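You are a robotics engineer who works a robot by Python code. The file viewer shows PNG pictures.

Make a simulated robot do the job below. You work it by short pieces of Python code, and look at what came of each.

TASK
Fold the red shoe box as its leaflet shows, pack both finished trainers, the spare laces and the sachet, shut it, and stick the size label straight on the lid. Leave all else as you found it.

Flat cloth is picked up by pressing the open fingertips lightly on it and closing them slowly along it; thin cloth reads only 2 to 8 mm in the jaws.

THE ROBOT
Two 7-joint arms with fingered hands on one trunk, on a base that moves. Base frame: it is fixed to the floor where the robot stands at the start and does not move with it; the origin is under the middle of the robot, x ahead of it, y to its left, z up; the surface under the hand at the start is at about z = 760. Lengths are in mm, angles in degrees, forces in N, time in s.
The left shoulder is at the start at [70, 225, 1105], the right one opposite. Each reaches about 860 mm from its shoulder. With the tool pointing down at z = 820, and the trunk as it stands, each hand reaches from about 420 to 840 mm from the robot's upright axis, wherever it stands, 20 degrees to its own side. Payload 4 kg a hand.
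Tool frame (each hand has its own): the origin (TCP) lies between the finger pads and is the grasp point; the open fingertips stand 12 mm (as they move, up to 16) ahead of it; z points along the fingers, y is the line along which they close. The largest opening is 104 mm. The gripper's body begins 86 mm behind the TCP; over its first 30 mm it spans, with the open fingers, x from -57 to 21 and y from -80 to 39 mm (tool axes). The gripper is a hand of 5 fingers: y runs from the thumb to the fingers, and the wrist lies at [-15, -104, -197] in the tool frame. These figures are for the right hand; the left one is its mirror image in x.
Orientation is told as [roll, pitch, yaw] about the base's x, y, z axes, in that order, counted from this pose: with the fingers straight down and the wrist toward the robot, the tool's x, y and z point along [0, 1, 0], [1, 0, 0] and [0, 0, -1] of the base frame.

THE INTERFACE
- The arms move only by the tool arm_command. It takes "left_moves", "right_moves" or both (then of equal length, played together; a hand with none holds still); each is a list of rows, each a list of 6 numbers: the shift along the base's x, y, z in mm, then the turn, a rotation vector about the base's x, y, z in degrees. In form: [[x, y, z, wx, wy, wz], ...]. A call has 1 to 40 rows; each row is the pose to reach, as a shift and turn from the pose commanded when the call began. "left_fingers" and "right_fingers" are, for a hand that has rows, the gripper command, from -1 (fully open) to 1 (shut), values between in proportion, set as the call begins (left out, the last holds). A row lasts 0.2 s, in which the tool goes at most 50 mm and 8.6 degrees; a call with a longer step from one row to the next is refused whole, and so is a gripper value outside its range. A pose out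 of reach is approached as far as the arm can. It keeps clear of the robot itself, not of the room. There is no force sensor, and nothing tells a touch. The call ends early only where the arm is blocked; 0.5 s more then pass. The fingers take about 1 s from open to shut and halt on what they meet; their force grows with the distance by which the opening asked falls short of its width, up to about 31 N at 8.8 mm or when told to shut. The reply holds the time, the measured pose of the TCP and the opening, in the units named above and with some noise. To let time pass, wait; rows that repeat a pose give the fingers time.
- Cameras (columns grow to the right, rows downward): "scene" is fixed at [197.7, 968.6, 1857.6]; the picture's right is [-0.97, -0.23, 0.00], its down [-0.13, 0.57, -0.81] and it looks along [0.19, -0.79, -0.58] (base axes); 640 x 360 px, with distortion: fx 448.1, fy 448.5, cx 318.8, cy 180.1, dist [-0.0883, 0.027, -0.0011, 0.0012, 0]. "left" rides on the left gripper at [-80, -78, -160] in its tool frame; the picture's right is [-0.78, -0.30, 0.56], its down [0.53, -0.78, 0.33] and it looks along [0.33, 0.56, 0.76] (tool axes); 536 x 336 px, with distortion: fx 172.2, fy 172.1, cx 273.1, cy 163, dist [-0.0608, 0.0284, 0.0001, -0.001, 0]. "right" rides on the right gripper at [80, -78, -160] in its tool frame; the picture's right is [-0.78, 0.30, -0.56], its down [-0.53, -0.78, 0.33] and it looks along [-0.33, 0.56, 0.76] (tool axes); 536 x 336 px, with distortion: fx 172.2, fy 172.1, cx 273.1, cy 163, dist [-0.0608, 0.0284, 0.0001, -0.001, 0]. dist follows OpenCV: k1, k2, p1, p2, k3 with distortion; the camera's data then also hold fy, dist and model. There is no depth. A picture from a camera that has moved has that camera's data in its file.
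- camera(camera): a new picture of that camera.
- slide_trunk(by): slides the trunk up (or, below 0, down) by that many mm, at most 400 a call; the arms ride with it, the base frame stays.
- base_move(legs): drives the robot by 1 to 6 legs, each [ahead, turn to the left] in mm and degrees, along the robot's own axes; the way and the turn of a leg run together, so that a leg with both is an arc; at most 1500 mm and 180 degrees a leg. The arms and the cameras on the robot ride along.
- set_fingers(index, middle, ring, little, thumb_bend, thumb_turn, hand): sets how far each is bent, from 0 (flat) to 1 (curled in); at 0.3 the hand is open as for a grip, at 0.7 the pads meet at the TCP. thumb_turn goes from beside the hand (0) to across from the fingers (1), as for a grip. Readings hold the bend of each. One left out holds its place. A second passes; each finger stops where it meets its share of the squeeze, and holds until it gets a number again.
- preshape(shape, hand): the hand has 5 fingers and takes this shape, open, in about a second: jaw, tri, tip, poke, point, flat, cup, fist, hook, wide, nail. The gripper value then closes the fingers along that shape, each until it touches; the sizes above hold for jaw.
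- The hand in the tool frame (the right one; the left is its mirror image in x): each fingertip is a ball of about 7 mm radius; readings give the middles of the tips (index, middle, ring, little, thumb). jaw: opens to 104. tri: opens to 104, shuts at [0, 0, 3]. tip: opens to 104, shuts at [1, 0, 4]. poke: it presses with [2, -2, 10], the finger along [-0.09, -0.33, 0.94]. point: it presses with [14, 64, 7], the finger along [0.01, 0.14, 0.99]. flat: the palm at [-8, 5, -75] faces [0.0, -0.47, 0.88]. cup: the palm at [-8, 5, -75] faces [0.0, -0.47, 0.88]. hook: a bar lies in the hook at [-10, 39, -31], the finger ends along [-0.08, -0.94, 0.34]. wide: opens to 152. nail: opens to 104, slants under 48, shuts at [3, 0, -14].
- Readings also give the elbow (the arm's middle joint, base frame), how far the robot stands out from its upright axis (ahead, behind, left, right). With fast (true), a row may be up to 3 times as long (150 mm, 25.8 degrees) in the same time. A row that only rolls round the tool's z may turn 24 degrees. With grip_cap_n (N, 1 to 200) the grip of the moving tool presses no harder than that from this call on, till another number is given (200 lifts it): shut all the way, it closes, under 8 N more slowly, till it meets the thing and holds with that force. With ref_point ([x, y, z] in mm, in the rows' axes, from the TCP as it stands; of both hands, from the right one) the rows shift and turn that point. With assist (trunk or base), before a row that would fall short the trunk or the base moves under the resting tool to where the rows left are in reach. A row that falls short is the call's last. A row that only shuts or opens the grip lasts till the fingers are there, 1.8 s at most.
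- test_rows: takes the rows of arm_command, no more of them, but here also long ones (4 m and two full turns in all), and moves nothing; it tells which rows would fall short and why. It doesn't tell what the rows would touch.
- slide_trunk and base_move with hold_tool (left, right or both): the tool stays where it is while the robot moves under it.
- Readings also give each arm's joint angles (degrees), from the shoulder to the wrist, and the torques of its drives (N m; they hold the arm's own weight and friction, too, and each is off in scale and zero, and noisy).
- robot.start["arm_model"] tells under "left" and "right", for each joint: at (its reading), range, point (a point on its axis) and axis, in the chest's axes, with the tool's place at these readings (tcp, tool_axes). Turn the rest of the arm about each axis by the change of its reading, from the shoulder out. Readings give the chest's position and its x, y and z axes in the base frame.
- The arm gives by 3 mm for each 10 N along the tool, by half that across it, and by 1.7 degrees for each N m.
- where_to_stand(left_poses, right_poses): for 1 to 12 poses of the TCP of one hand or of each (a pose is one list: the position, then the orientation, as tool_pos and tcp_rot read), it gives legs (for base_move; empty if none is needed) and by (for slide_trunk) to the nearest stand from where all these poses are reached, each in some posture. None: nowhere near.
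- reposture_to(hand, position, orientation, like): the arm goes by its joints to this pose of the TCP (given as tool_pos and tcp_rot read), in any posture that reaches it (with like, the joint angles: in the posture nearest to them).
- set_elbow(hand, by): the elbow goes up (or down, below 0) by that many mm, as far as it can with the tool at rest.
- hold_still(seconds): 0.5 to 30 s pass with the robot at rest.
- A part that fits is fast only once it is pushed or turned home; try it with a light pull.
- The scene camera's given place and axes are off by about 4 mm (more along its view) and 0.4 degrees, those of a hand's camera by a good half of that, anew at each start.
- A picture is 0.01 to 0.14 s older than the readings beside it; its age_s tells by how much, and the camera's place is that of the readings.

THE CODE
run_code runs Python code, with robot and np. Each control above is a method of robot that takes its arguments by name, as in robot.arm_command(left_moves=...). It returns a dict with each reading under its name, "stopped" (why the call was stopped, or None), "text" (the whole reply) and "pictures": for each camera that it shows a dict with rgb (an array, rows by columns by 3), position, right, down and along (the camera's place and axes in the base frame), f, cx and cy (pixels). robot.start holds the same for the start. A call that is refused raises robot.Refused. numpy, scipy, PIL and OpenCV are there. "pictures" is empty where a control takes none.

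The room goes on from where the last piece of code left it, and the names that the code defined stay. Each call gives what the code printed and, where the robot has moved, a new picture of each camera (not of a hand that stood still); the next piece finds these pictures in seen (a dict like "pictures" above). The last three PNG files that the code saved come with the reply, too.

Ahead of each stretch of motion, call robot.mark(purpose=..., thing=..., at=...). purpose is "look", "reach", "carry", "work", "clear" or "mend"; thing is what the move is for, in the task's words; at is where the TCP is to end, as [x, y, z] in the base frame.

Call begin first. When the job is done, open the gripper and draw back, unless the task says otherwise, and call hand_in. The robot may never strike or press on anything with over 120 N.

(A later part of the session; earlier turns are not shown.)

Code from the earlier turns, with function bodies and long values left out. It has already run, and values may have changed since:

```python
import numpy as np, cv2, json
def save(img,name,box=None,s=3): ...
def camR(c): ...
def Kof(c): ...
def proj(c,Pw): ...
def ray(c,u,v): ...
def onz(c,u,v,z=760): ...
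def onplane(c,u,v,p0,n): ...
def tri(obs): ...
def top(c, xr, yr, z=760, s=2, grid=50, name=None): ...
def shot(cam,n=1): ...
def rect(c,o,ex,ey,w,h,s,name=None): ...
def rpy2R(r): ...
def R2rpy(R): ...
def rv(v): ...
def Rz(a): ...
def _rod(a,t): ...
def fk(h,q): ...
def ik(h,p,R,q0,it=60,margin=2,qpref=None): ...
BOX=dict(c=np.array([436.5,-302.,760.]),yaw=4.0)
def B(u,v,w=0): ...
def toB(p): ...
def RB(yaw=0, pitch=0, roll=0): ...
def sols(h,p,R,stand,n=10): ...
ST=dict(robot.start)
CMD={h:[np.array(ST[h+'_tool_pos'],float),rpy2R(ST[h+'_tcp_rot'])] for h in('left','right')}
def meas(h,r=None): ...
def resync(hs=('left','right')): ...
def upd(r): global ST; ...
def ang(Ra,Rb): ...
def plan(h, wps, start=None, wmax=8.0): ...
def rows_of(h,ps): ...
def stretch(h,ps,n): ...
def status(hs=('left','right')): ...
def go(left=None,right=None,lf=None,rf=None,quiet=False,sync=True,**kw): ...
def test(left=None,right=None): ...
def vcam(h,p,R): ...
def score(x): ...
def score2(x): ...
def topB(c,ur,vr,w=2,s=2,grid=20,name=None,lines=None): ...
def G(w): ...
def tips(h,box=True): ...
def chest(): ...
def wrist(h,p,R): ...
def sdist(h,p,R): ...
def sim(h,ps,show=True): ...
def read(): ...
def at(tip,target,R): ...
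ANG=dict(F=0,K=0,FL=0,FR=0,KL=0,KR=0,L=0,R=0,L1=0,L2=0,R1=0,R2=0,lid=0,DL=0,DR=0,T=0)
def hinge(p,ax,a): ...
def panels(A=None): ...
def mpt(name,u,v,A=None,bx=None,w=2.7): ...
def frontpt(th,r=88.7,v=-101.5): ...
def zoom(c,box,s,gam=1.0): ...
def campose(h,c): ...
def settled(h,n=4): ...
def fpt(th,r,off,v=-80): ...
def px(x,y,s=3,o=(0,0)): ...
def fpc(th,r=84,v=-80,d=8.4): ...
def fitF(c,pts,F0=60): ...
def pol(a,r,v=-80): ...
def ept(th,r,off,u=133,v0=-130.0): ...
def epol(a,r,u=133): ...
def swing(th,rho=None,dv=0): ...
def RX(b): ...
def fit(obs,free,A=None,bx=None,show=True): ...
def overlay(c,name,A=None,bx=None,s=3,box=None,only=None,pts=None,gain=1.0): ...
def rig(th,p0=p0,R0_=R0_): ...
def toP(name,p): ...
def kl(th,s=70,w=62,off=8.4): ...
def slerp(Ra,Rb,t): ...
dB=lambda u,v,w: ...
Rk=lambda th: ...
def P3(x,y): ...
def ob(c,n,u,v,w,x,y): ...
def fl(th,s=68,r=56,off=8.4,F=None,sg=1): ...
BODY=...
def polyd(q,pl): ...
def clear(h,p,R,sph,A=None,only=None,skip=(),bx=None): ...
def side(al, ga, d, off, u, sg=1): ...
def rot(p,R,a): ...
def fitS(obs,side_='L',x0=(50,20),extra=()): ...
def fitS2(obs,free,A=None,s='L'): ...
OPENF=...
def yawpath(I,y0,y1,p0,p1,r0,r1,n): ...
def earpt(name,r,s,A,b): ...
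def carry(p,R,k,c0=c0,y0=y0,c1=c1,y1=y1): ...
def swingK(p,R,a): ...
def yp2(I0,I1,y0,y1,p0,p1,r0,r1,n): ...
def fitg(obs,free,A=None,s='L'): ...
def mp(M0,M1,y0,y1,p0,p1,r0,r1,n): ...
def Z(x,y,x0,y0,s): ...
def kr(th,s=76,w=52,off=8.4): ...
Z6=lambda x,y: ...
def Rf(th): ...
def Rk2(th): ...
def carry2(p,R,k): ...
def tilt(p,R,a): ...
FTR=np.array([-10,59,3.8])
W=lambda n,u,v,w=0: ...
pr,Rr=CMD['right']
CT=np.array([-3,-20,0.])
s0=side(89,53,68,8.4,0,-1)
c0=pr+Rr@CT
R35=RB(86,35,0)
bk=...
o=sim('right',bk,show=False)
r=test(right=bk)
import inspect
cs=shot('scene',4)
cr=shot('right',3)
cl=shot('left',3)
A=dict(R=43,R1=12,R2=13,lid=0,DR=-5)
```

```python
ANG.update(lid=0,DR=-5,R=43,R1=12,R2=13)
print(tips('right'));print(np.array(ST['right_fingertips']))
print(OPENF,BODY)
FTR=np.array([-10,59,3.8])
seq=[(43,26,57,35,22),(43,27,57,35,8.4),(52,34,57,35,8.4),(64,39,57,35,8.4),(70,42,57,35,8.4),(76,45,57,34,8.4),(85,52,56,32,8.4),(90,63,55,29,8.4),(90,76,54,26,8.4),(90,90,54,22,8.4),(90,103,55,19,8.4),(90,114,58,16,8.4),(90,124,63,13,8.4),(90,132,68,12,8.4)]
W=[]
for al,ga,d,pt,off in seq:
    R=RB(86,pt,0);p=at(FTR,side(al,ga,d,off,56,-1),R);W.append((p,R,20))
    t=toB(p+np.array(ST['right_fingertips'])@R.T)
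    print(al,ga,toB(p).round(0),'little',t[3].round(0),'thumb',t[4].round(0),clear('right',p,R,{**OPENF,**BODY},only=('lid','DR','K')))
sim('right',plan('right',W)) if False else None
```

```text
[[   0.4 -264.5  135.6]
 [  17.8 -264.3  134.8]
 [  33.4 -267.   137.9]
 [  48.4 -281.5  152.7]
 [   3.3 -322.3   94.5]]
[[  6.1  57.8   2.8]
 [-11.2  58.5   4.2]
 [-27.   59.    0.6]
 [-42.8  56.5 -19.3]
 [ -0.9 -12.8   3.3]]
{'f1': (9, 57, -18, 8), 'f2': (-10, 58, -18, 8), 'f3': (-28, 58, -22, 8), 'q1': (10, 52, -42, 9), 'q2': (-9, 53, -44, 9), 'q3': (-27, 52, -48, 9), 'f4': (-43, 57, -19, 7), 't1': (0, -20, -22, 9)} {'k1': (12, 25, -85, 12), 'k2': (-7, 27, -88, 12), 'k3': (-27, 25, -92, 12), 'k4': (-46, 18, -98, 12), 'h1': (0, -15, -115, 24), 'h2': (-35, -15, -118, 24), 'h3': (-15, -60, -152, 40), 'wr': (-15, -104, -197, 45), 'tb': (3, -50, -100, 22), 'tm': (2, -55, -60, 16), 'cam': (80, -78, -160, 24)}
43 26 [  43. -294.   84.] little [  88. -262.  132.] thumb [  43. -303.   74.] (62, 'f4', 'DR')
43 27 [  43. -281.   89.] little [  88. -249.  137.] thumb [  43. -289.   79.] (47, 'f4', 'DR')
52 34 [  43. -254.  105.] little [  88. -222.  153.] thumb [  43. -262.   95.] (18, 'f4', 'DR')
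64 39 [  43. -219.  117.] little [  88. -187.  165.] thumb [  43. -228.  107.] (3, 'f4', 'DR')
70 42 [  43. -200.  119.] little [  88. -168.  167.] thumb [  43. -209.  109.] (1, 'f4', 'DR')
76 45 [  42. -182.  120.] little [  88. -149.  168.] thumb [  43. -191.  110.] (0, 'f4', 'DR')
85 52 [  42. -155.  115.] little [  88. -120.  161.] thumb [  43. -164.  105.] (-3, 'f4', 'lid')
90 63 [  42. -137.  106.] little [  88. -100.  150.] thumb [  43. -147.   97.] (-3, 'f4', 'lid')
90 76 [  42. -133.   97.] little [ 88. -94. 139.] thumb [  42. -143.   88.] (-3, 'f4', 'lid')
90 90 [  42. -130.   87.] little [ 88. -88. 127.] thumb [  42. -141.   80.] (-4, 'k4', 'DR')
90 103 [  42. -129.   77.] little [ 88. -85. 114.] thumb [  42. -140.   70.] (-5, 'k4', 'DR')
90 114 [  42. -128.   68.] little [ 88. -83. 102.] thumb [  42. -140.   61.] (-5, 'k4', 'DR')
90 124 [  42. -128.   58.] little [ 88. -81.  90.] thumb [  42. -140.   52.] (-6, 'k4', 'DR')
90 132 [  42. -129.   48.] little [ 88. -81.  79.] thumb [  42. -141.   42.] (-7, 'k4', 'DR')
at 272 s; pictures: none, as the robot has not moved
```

```python
def WP(al,ga,d,pt,u,off=8.4,yaw=88,step=20):
    R=RB(yaw,pt,0);return (at(FTR,side(al,ga,d,off,u,-1),R),R,step)
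W=[WP(43,26,57,34,62,22,step=30),WP(43,27,57,34,63),WP(52,34,57,33,63),WP(62,38,57,32,63),WP(69,41,57,31,63,step=12)]
ps=plan('right',W);o=sim('right',ps);
for p,R,_ in W: print(toB(p).round(0),toB(p+np.array(ST['right_fingertips'])@R.T)[3].round(0),clear('right',p,R,{**OPENF,**BODY},only=('lid','DR','K')))
if max(a[1] for a in o)<2:
    robot.mark(purpose='work',thing='right side wall of the shoe box',at=W[-1][0].round().tolist())
    go(right=ps)
    cl=shot('left',2);cr=shot('right',2)
    A=dict(R=69,R1=20,R2=21)
    overlay(cl,'l.png',A,s=6,box=(90,0,300,150));overlay(cr,'r.png',A,s=4,box=(170,40,420,240),gain=1.5)
```

```text
(581, 0, [34, 54, -32, 57, 132, -94, -102], [179, -637, 1021])
(598, 0, [40, 49, -35, 50, 128, -96, -103], [208, -614, 1017])
(589, 0, [39, 49, -35, 54, 128, -94, -101], [204, -616, 1015])
(578, 0, [38, 50, -34, 58, 129, -91, -98], [199, -620, 1016])
(568, 0, [37, 50, -34, 63, 128, -89, -96], [196, -623, 1016])
(558, 0, [37, 51, -34, 66, 128, -86, -93], [194, -624, 1016])
(548, 0, [36, 51, -35, 70, 128, -84, -91], [193, -625, 1016])
(542, 0, [36, 51, -35, 72, 127, -82, -89], [193, -625, 1016])
(536, 0, [36, 51, -35, 74, 126, -81, -88], [193, -624, 1015])
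(536, 0, [36, 51, -35, 74, 126, -81, -88], [193, -624, 1015])
[  50. -295.   85.] [  94. -261.  132.] (59, 'f4', 'DR')
[  51. -282.   90.] [  95. -247.  138.] (45, 'f4', 'DR')
[  51. -255.  107.] [  95. -220.  154.] (14, 'f4', 'DR')
[  51. -227.  118.] [  95. -191.  164.] (-4, 'f4', 'DR')
[  51. -207.  123.] [  95. -170.  168.] (-6, 'f4', 'DR')
right box [  52.4 -204.6  122.8] pos [ 477.4 -384.8  882.8] rpy [-0.2, -31.2, 92.4] err [1.2 1.9 0.2] 0.4 w 55.8 q [36, 51, -35, 74, 127, -80, -88] elb [193, -626, 1011]
at 274 s; pictures: scene, right, l.png, r.png
```

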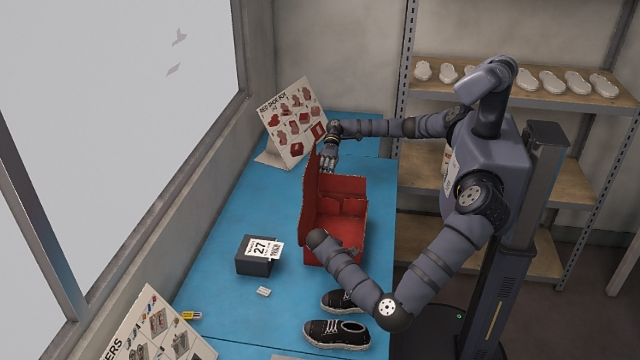

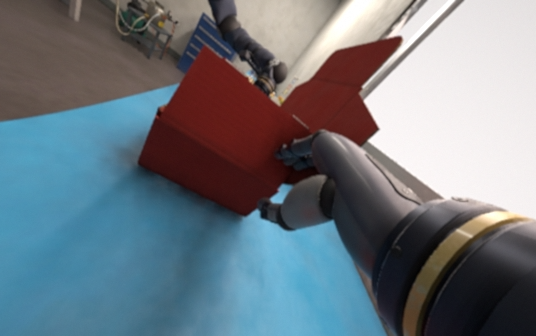

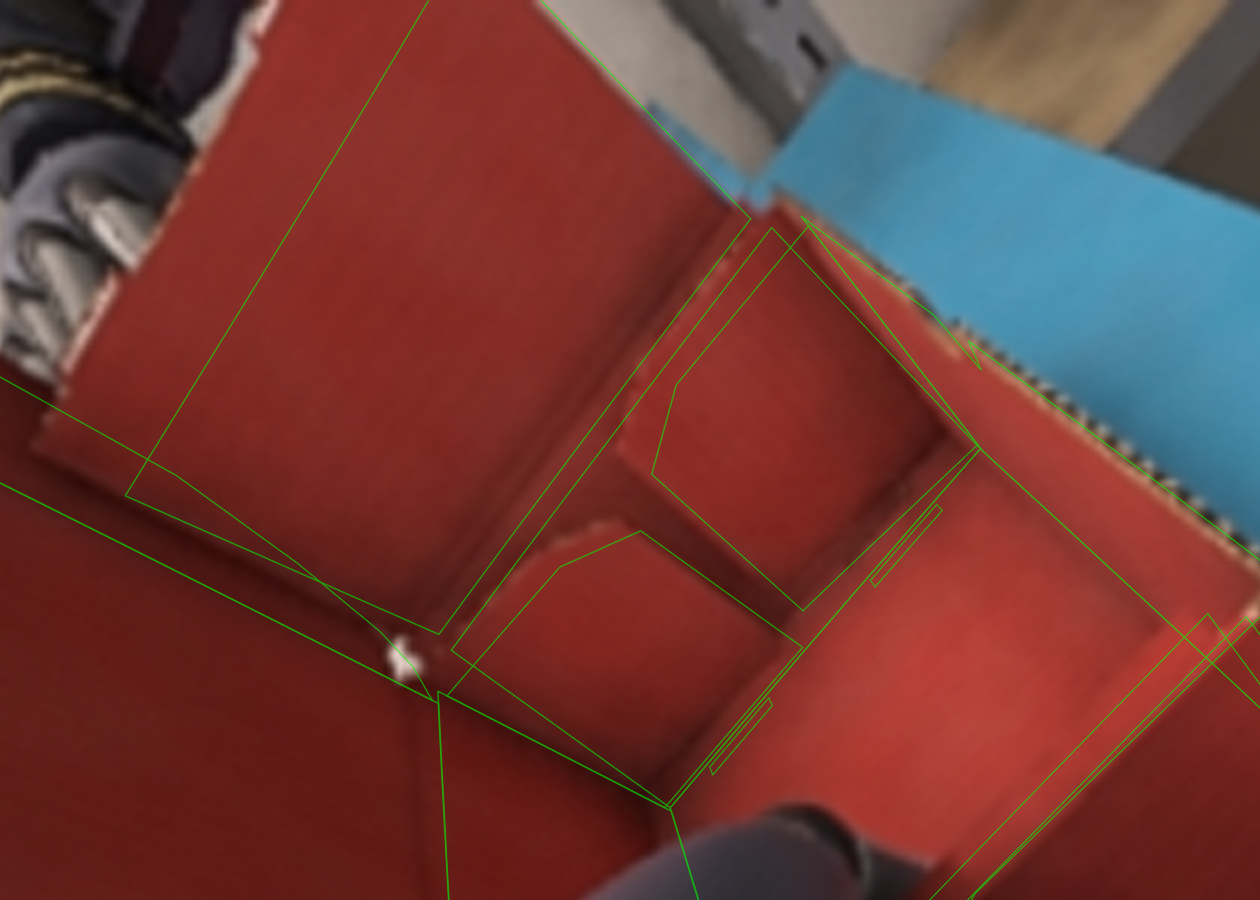

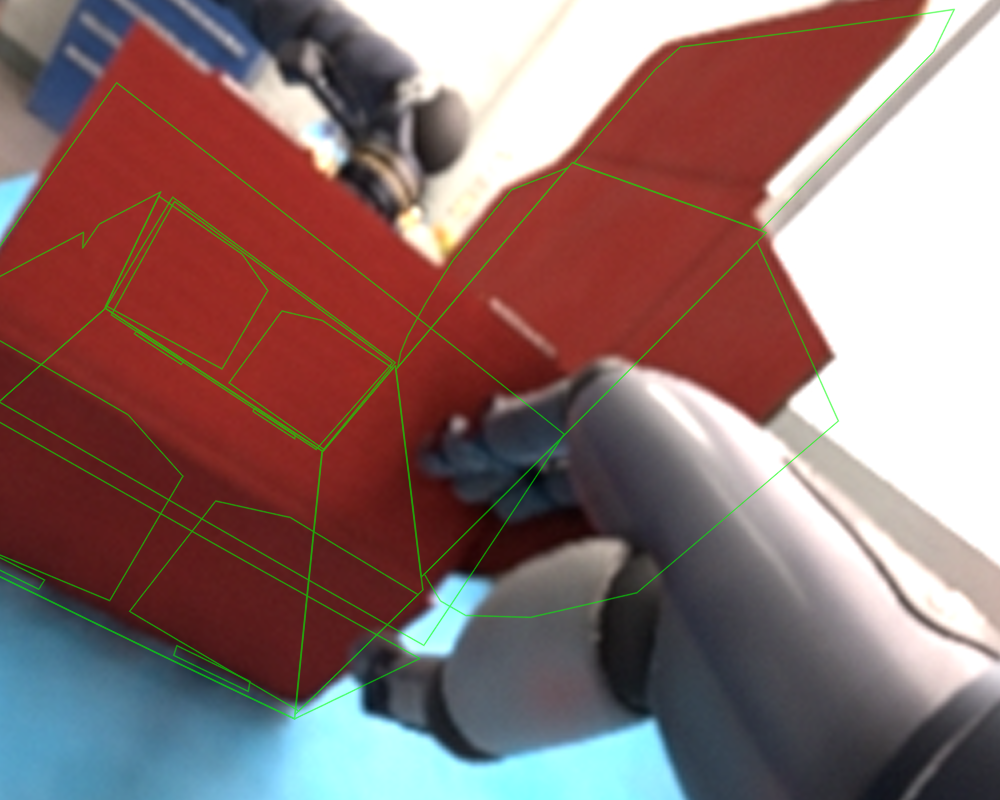

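```python
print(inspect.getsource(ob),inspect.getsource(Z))
def O(c,n,u,v,w,x,y,x0,y0,s): 
    return (c,n,u,v,w,(x+.5)/s-.5+x0,(y+.5)/s-.5+y0)
oL=[O(cl,'F',-183,-130.5,1.4,778,192,90,0,6),O(cl,'F',-95,-128,2.7,948,425,90,0,6),O(cl,'K',95,-128,2.7,650,778,90,0,6),O(cl,'R2',86,-322,1.4,32,448,90,0,6),O(cl,'R',-92,-225,1.4,738,200,90,0,6)]
oR=[O(cr,'R2',-86,-322,1.4,138,22,170,40,4),O(cr,'base',92,-133,0,297,708,170,40,4),O(cr,'DR',328,-204,1.4,833,355,170,40,4),O(cr,'lid',362,-124,1.4,768,195,170,40,4)]
A1,b1=fit(oL+oR,['u','v','w','yaw','rx','R','R2','lid','DR'],A=dict(R=69,R1=20,R2=21))
overlay(cl,'l.png',A1,b1,s=3);overlay(cr,'r.png',A1,b1,s=3,gain=1.5)
status()
```

```text
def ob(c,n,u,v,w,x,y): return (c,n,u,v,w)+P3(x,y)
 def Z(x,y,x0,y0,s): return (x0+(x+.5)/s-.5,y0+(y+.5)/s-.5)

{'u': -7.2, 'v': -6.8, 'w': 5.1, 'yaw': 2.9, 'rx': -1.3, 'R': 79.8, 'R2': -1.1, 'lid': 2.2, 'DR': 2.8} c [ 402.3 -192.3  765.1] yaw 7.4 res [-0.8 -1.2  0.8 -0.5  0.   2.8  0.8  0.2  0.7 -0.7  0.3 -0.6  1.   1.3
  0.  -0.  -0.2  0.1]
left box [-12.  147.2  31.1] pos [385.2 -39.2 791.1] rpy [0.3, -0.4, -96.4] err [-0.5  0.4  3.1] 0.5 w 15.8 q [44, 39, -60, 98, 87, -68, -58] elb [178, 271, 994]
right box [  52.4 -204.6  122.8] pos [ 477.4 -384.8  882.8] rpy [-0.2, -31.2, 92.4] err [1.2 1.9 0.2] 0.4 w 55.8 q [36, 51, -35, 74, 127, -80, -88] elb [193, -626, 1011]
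at 274 s; pictures: l.png, r.png
```

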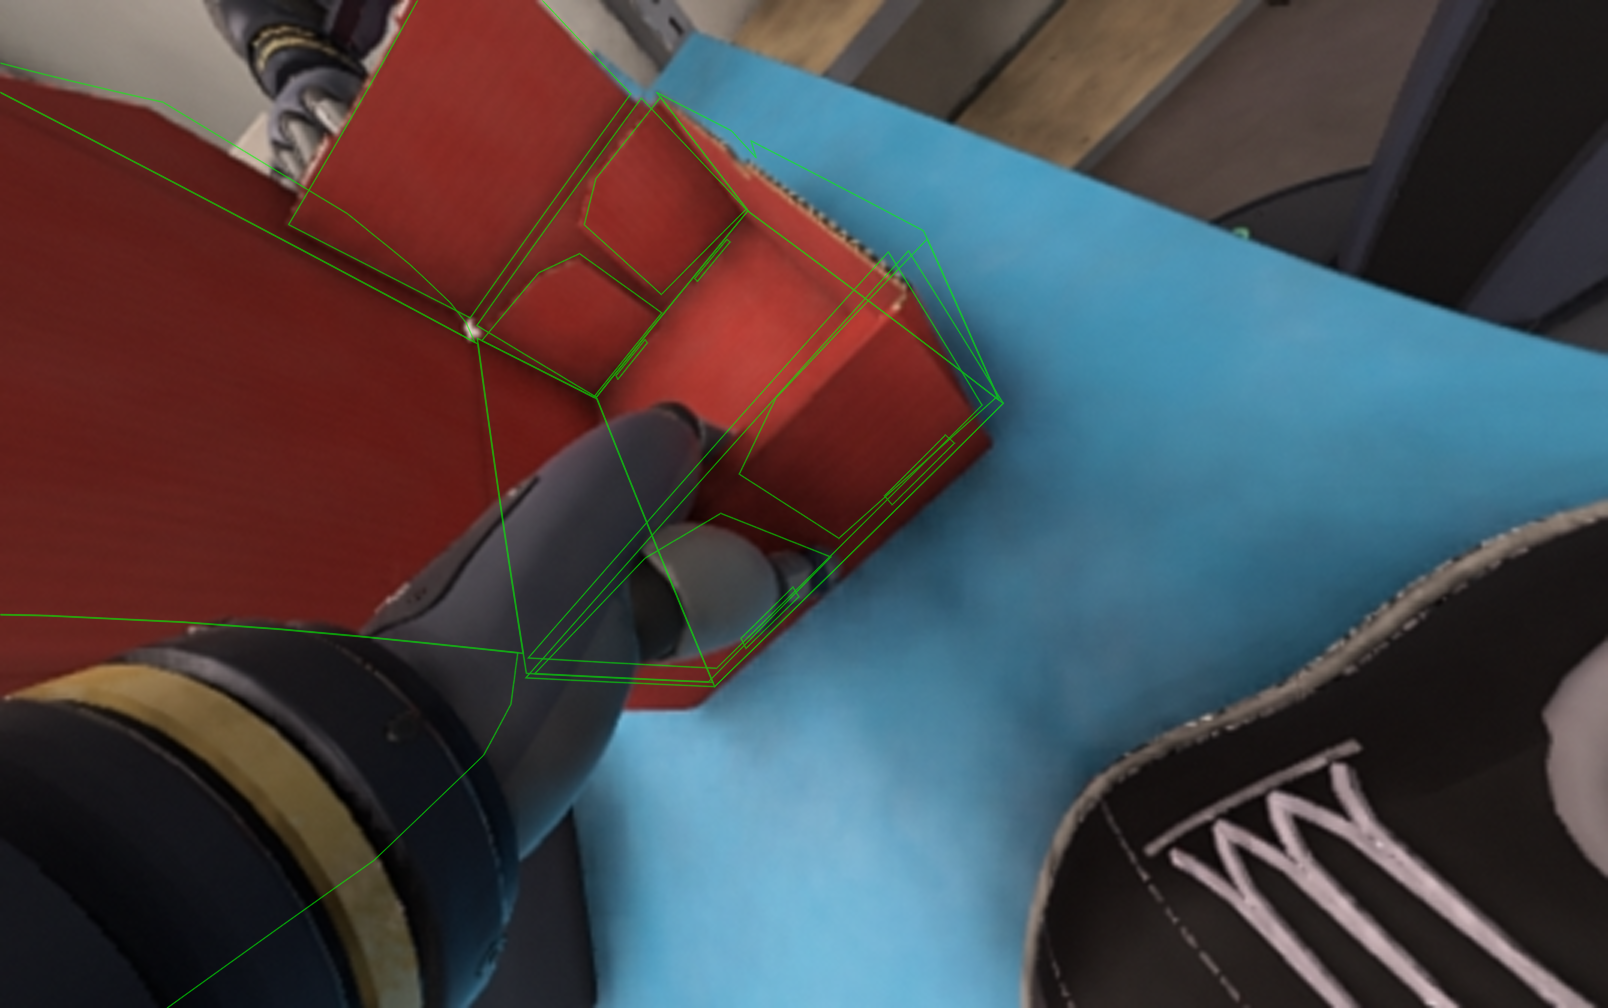

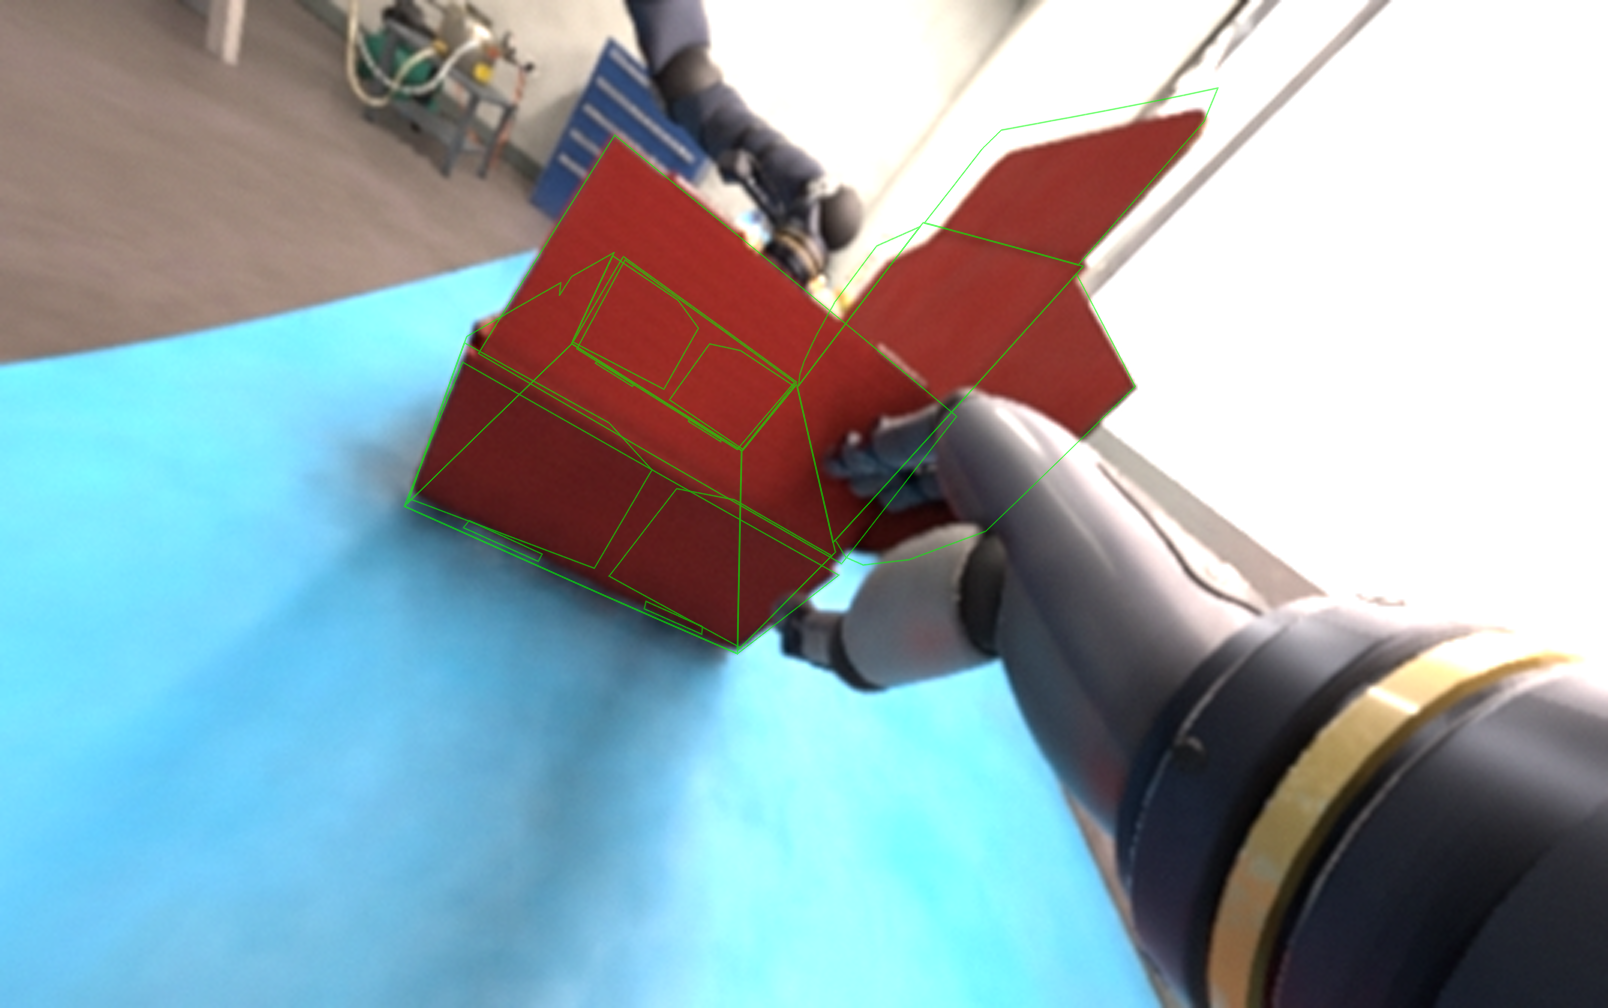

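```python
oL2=oL+[ob(cl,'base',-92,133,0,992,443),ob(cl,'base',92,133,0,698,708),ob(cl,'F',-183,130.5,1.4,903,285)]
oR2=oR+[ob(cr,'base',-92,-133,0,410,497),ob(cr,'F',-183,-130.5,1.4,477,325)]
A1,b1=fit(oL2+oR2,['u','v','w','yaw','rx','ry','R','R2','lid','DR','F'],A=dict(R=69,R1=10,R2=10))
overlay(cl,'l.png',A1,b1,s=3);overlay(cr,'r.png',A1,b1,s=3,gain=1.5)
print(tips('right'))
save(np.clip(cr['rgb']*1.8,0,255).astype(np.uint8),'z.png',(230,80,360,230),9)
```

```text
{'u': -0.4, 'v': -2.4, 'w': 5.4, 'yaw': -0.3, 'rx': -1.4, 'ry': 0.1, 'R': 77.3, 'R2': 11.9, 'lid': 2.4, 'DR': -0.2, 'F': 85.6} c [ 408.7 -187.4  765.4] yaw 4.2 res [ 0.2 -0.8  2.2  0.4 -0.1  2.5  1.7 -0.7  1.8 -0.9  0.1 -0.2 -0.4 -2.
  0.4 -0.2  1.5 -0.4  0.9  1.4  0.6 -0.6  0.1 -0.1  1.4 -0.6  0.8  1. ]
[[  49.  -153.2  149.7]
 [  65.6 -152.9  149.5]
 [  80.2 -153.7  152.8]
 [  98.7 -167.3  168.7]
 [  53.  -213.9  113.3]]
at 274 s; pictures: l.png, r.png, z.png
```

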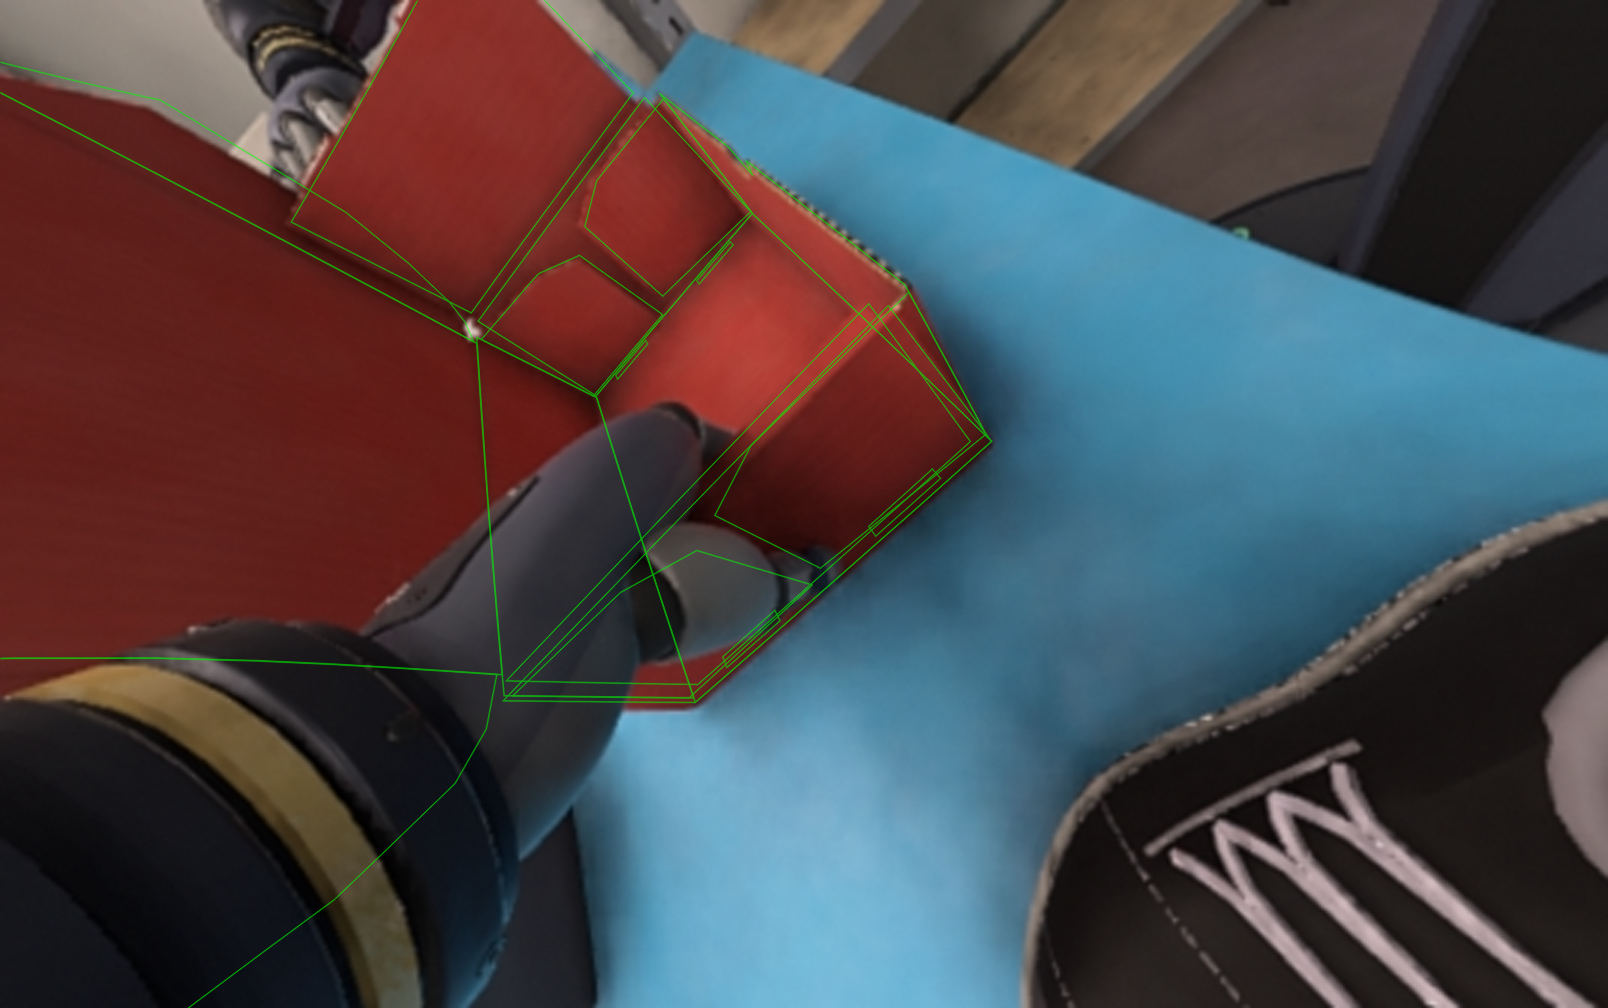

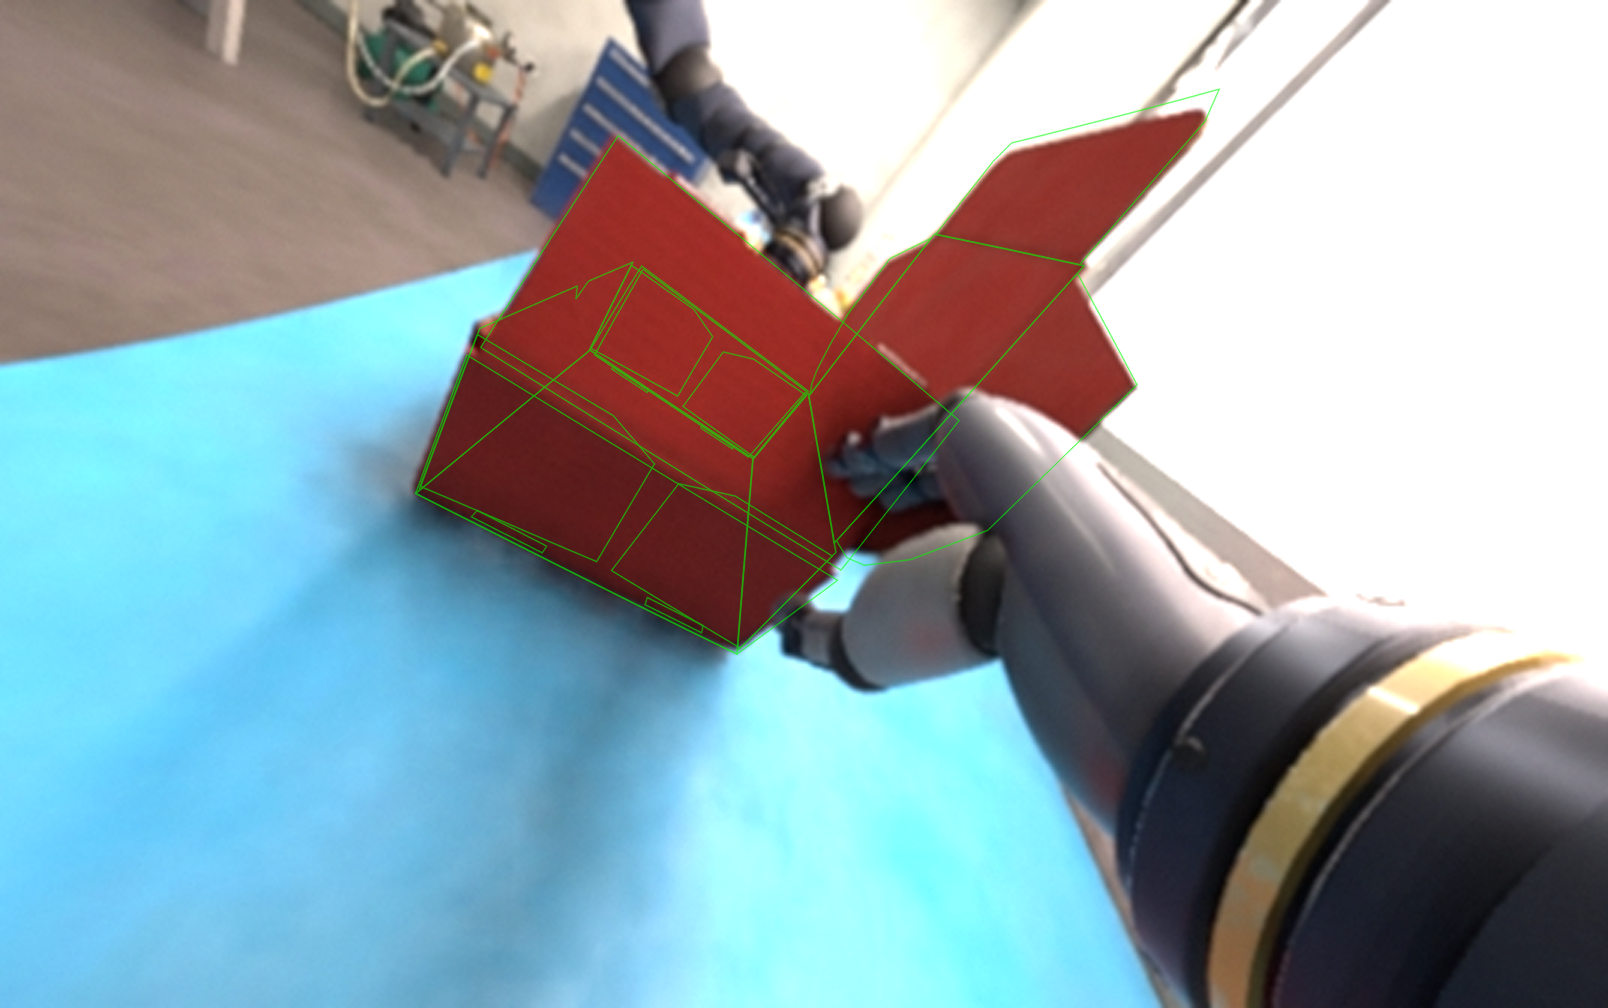

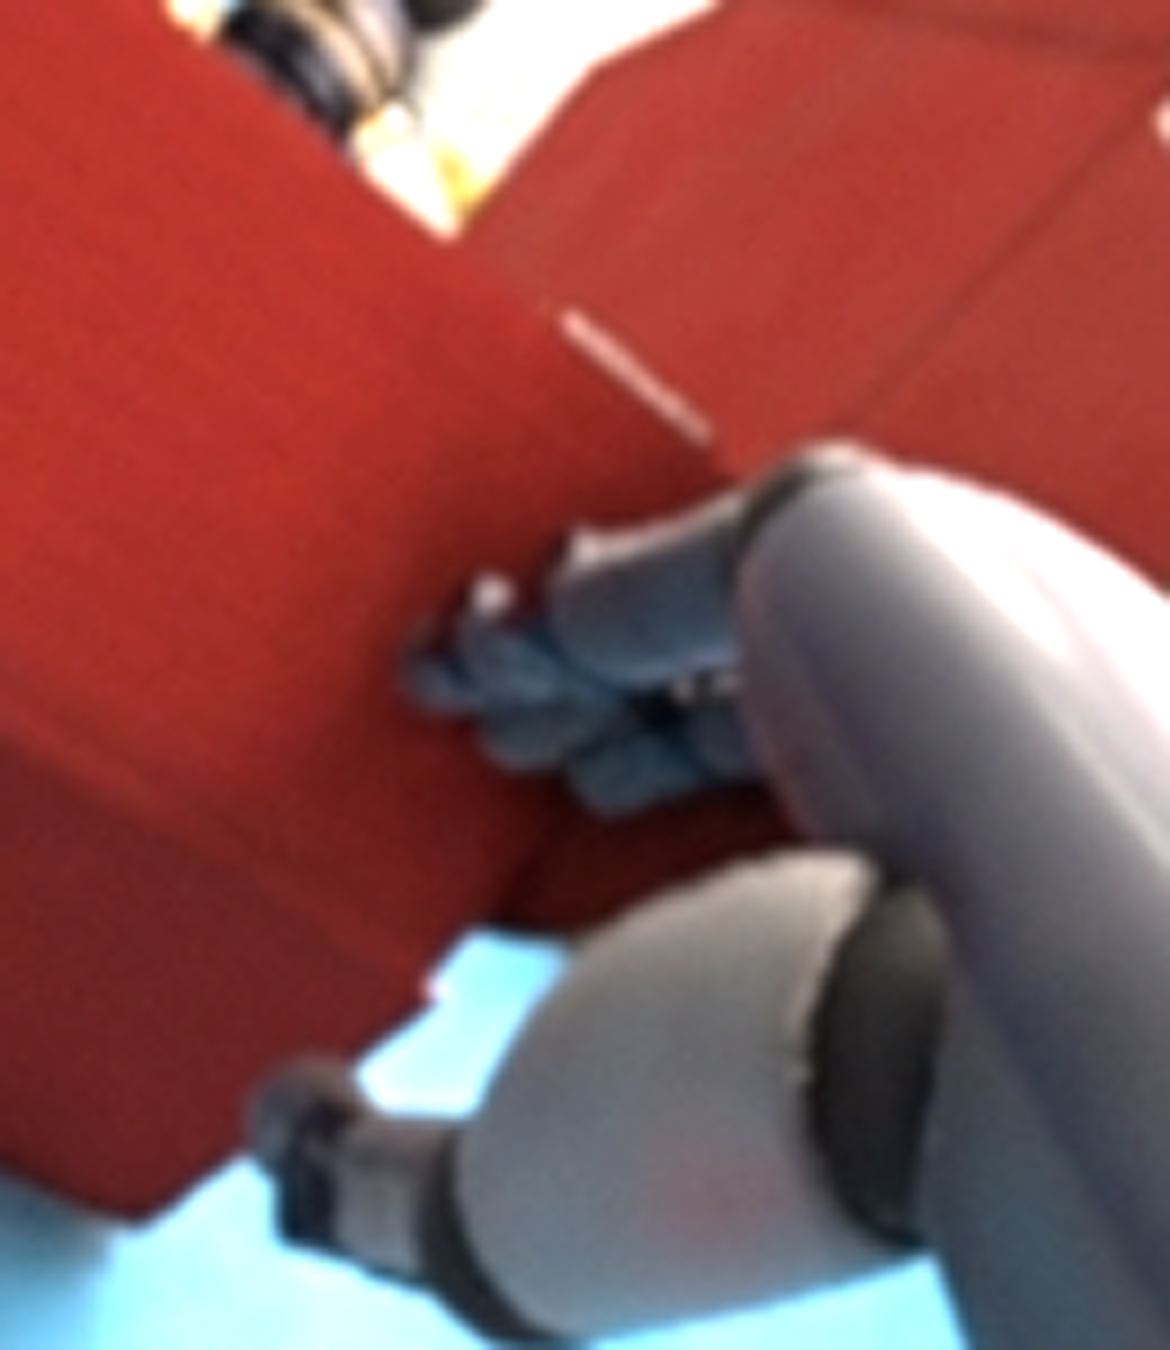

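```python
def WF(u,v,w,yaw,pt,step=40,roll=0):
    R=RB(yaw,pt,roll);return (at(FTR,B(u,v,w),R),R,step)
W=[WP(62,38,56,32,63,step=22),WP(52,34,56,33,63,step=30),WP(43,27,56,34,63,step=30),WF(58,-258,122,86,35,30),WF(42,-268,180,76,37,40),WF(30,-235,240,66,40,40)]
ps=plan('right',W);o=sim('right',ps)
W2=[WF(40,-160,250,60,40),WF(55,-92,248,58,40),WF(150,-90,228,58,40,25)]
o2=sim('right',plan('right',W2,start=W[-1][:2]))
A=dict(R=43,R1=12,R2=13,lid=0,DR=-3)
for p,R in ps+plan('right',W2,start=W[-1][:2]): print(toB(p).round(0),clear('right',p,R,{**OPENF,**BODY,'tf':(-10,59,4,7),'ti':(6,58,3,7),'tr':(-27,59,0,7),'tt':(-1,-13,3,7)},A=A),wrist('right',p,R).round(0) if False else '')
```

```text
(548, 0, [36, 51, -35, 70, 128, -84, -91], [193, -626, 1016])
(557, 0, [37, 51, -35, 66, 128, -86, -93], [194, -625, 1016])
(567, 0, [37, 51, -34, 63, 129, -88, -96], [196, -624, 1016])
(578, 0, [38, 50, -35, 59, 129, -91, -98], [199, -621, 1015])
(589, 0, [38, 49, -35, 54, 128, -93, -101], [204, -618, 1015])
(594, 0, [38, 51, -33, 51, 130, -95, -103], [197, -625, 1019])
(566, 0, [30, 57, -29, 63, 136, -88, -97], [162, -652, 1028])
(538, 0, [22, 64, -24, 73, 142, -80, -94], [129, -674, 1046])
(498, 0, [12, 70, -19, 85, 148, -69, -92], [99, -692, 1069])
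(457, 0, [-1, 77, -11, 96, 157, -57, -93], [76, -707, 1105])
(457, 0, [-1, 77, -11, 96, 157, -57, -93], [76, -707, 1105])
(423, 0, [-3, 76, -9, 105, 153, -47, -88], [73, -705, 1098])
(392, 0, [1, 76, -13, 112, 148, -36, -82], [78, -704, 1097])
(377, 0, [11, 74, -23, 115, 140, -30, -74], [93, -698, 1084])
(365, 0, [21, 71, -34, 118, 130, -24, -64], [113, -691, 1075])
(387, 0, [25, 67, -37, 113, 127, -26, -62], [130, -680, 1060])
(409, 0, [29, 63, -39, 108, 125, -29, -62], [147, -668, 1047])
(432, 0, [33, 59, -40, 103, 124, -32, -62], [164, -655, 1036])
(454, 0, [36, 55, -41, 97, 123, -34, -63], [181, -641, 1027])
(454, 0, [36, 55, -41, 97, 123, -34, -63], [181, -641, 1027])
[  51. -227.  117.] (-7, 'f4', 'DR') 
[  51. -241.  111.] (-1, 'f4', 'DR') 
[  51. -255.  106.] (6, 'q1', 'R2') 
[  51. -268.   97.] (-7, 'f3', 'R2') 
[  51. -281.   89.] (-2, 'tf', 'R2') 
[  45. -308.   91.] (22, 'tf', 'R2') 
[  32. -311.  119.] (16, 'ti', 'R2') 
[  20. -314.  148.] (30, 'ti', 'R2') 
[  11. -294.  176.] (49, 'ti', 'R2') 
[   1. -274.  205.] (52, 'tt', 'R2') 
[   5. -235.  210.] (38, 'tt', 'R2') 
[   8. -196.  215.] (35, 'tr', 'DR') 
[  14. -162.  214.] (22, 'f4', 'DR') 
[  21. -127.  213.] (12, 'f4', 'DR') 
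[  45. -127.  208.] (-6, 'tr', 'lid') 
[  69. -126.  203.] (-9, 'f2', 'lid') 
[  93. -126.  198.] (-7, 'q1', 'lid') 
[ 116. -125.  193.] (-5, 't1', 'DR')
at 274 s; pictures: none, as the robot has not moved
```

```python
robot.mark(purpose='mend',thing='lid of the shoe box (bend it back out of the inner wall\'s way)',at=W[-1][0].round().tolist())
go(right=ps)
cl=shot('left',2);cr=shot('right',2)
overlay(cl,'l.png',A,s=3);overlay(cr,'r.png',A,s=3,gain=1.3);print(tips('right'))
```

```text
right box [   1.6 -275.   207.2] pos [ 432.4 -459.   967.2] rpy [-0.1, -39.7, 70.4] err [ 0.1 -0.6  2.2] 0.4 w 56.1 q [-3, 72, -2, 97, 148, -59, -86] elb [70, -700, 1078]
[[  15.  -230.1  242.1]
 [  31.4 -236.1  241.4]
 [  45.9 -243.2  244.5]
 [  54.3 -263.2  258.1]
 [  -0.7 -282.5  196.5]]
at 277 s; pictures: scene, right, l.png, r.png
```

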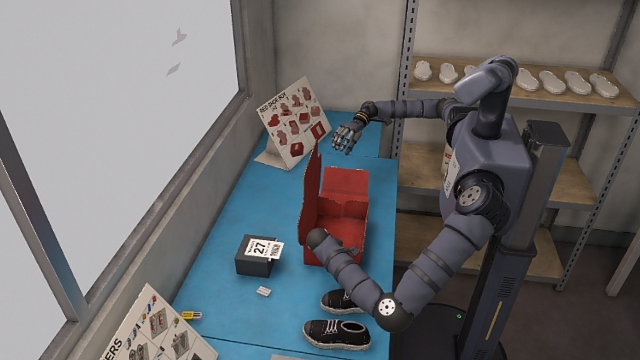

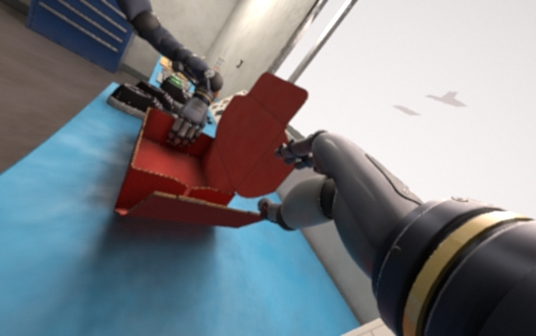

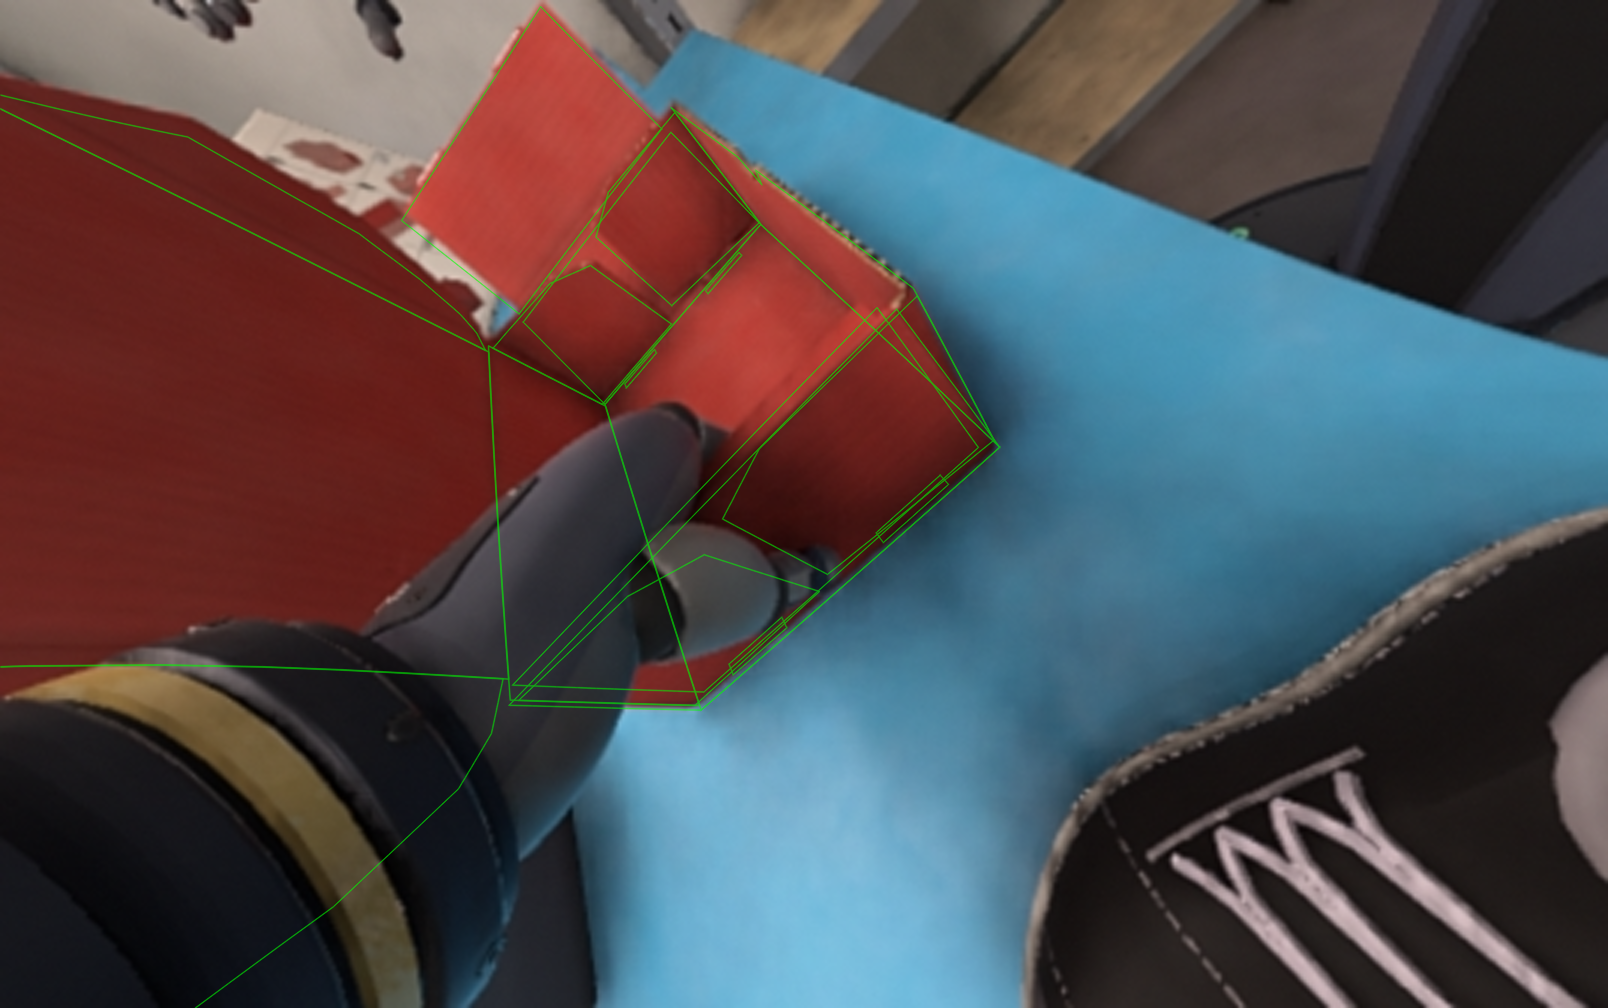

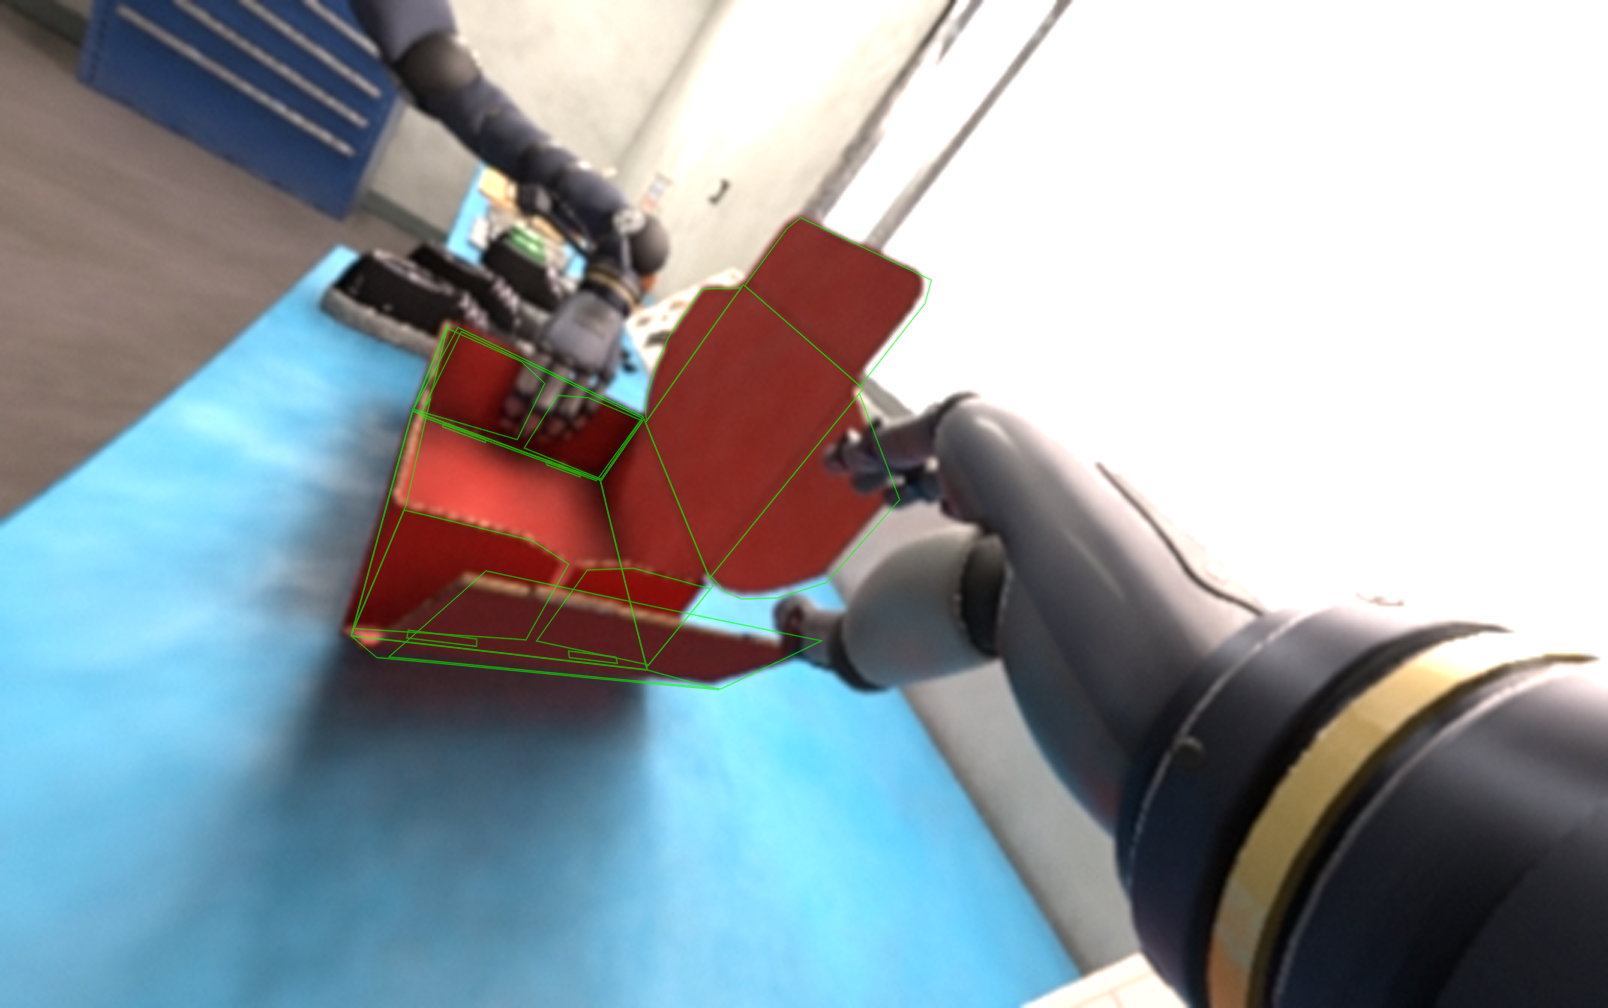

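```python
W2=[WF(38,-150,248,60,40,45),WF(58,-82,246,58,40,40),WF(105,-80,240,58,40,25),WF(148,-80,222,58,40,25),WF(150,-80,221,58,40,25),WF(150,-80,221,58,40,25)]
robot.mark(purpose='mend',thing='lid of the shoe box (bend it back out of the inner wall\'s way)',at=W2[-1][0].round().tolist())
go(right=plan('right',W2))
cr1=shot('right',2);cs1=shot('scene',2)
overlay(cr1,'r.png',{**A,'lid':-30},s=3,gain=1.3)
W3=[WF(85,-95,240,60,40,35),WF(35,-170,240,64,40,45),WF(22,-245,225,72,38,45)]
robot.mark(purpose='reach',thing='right side wall of the shoe box',at=W3[-1][0].round().tolist())
go(right=plan('right',W3))
cl=shot('left',2);cr=shot('right',2)
overlay(cl,'l.png',{**A,'lid':-12},s=3);overlay(cr,'r2.png',{**A,'lid':-12},s=3,gain=1.3)
```

```text
right box [ 115.4 -113.4  187. ] pos [ 532.9 -288.8  947. ] rpy [-0.2, -40.5, 63.0] err [-0.9  1.7  1. ] 0.6 w 56.1 q [31, 50, -34, 97, 116, -37, -60] elb [180, -625, 1001]
right box [  -4.5 -286.5  191.5] pos [ 427.2 -470.9  951.5] rpy [-0.1, -38.1, 76.7] err [-1.9  1.9 -0.2] 0.1 w 56.1 q [5, 69, -8, 90, 144, -70, -87] elb [86, -693, 1062]
at 281 s; pictures: scene, right, r.png, l.png, r2.png
```

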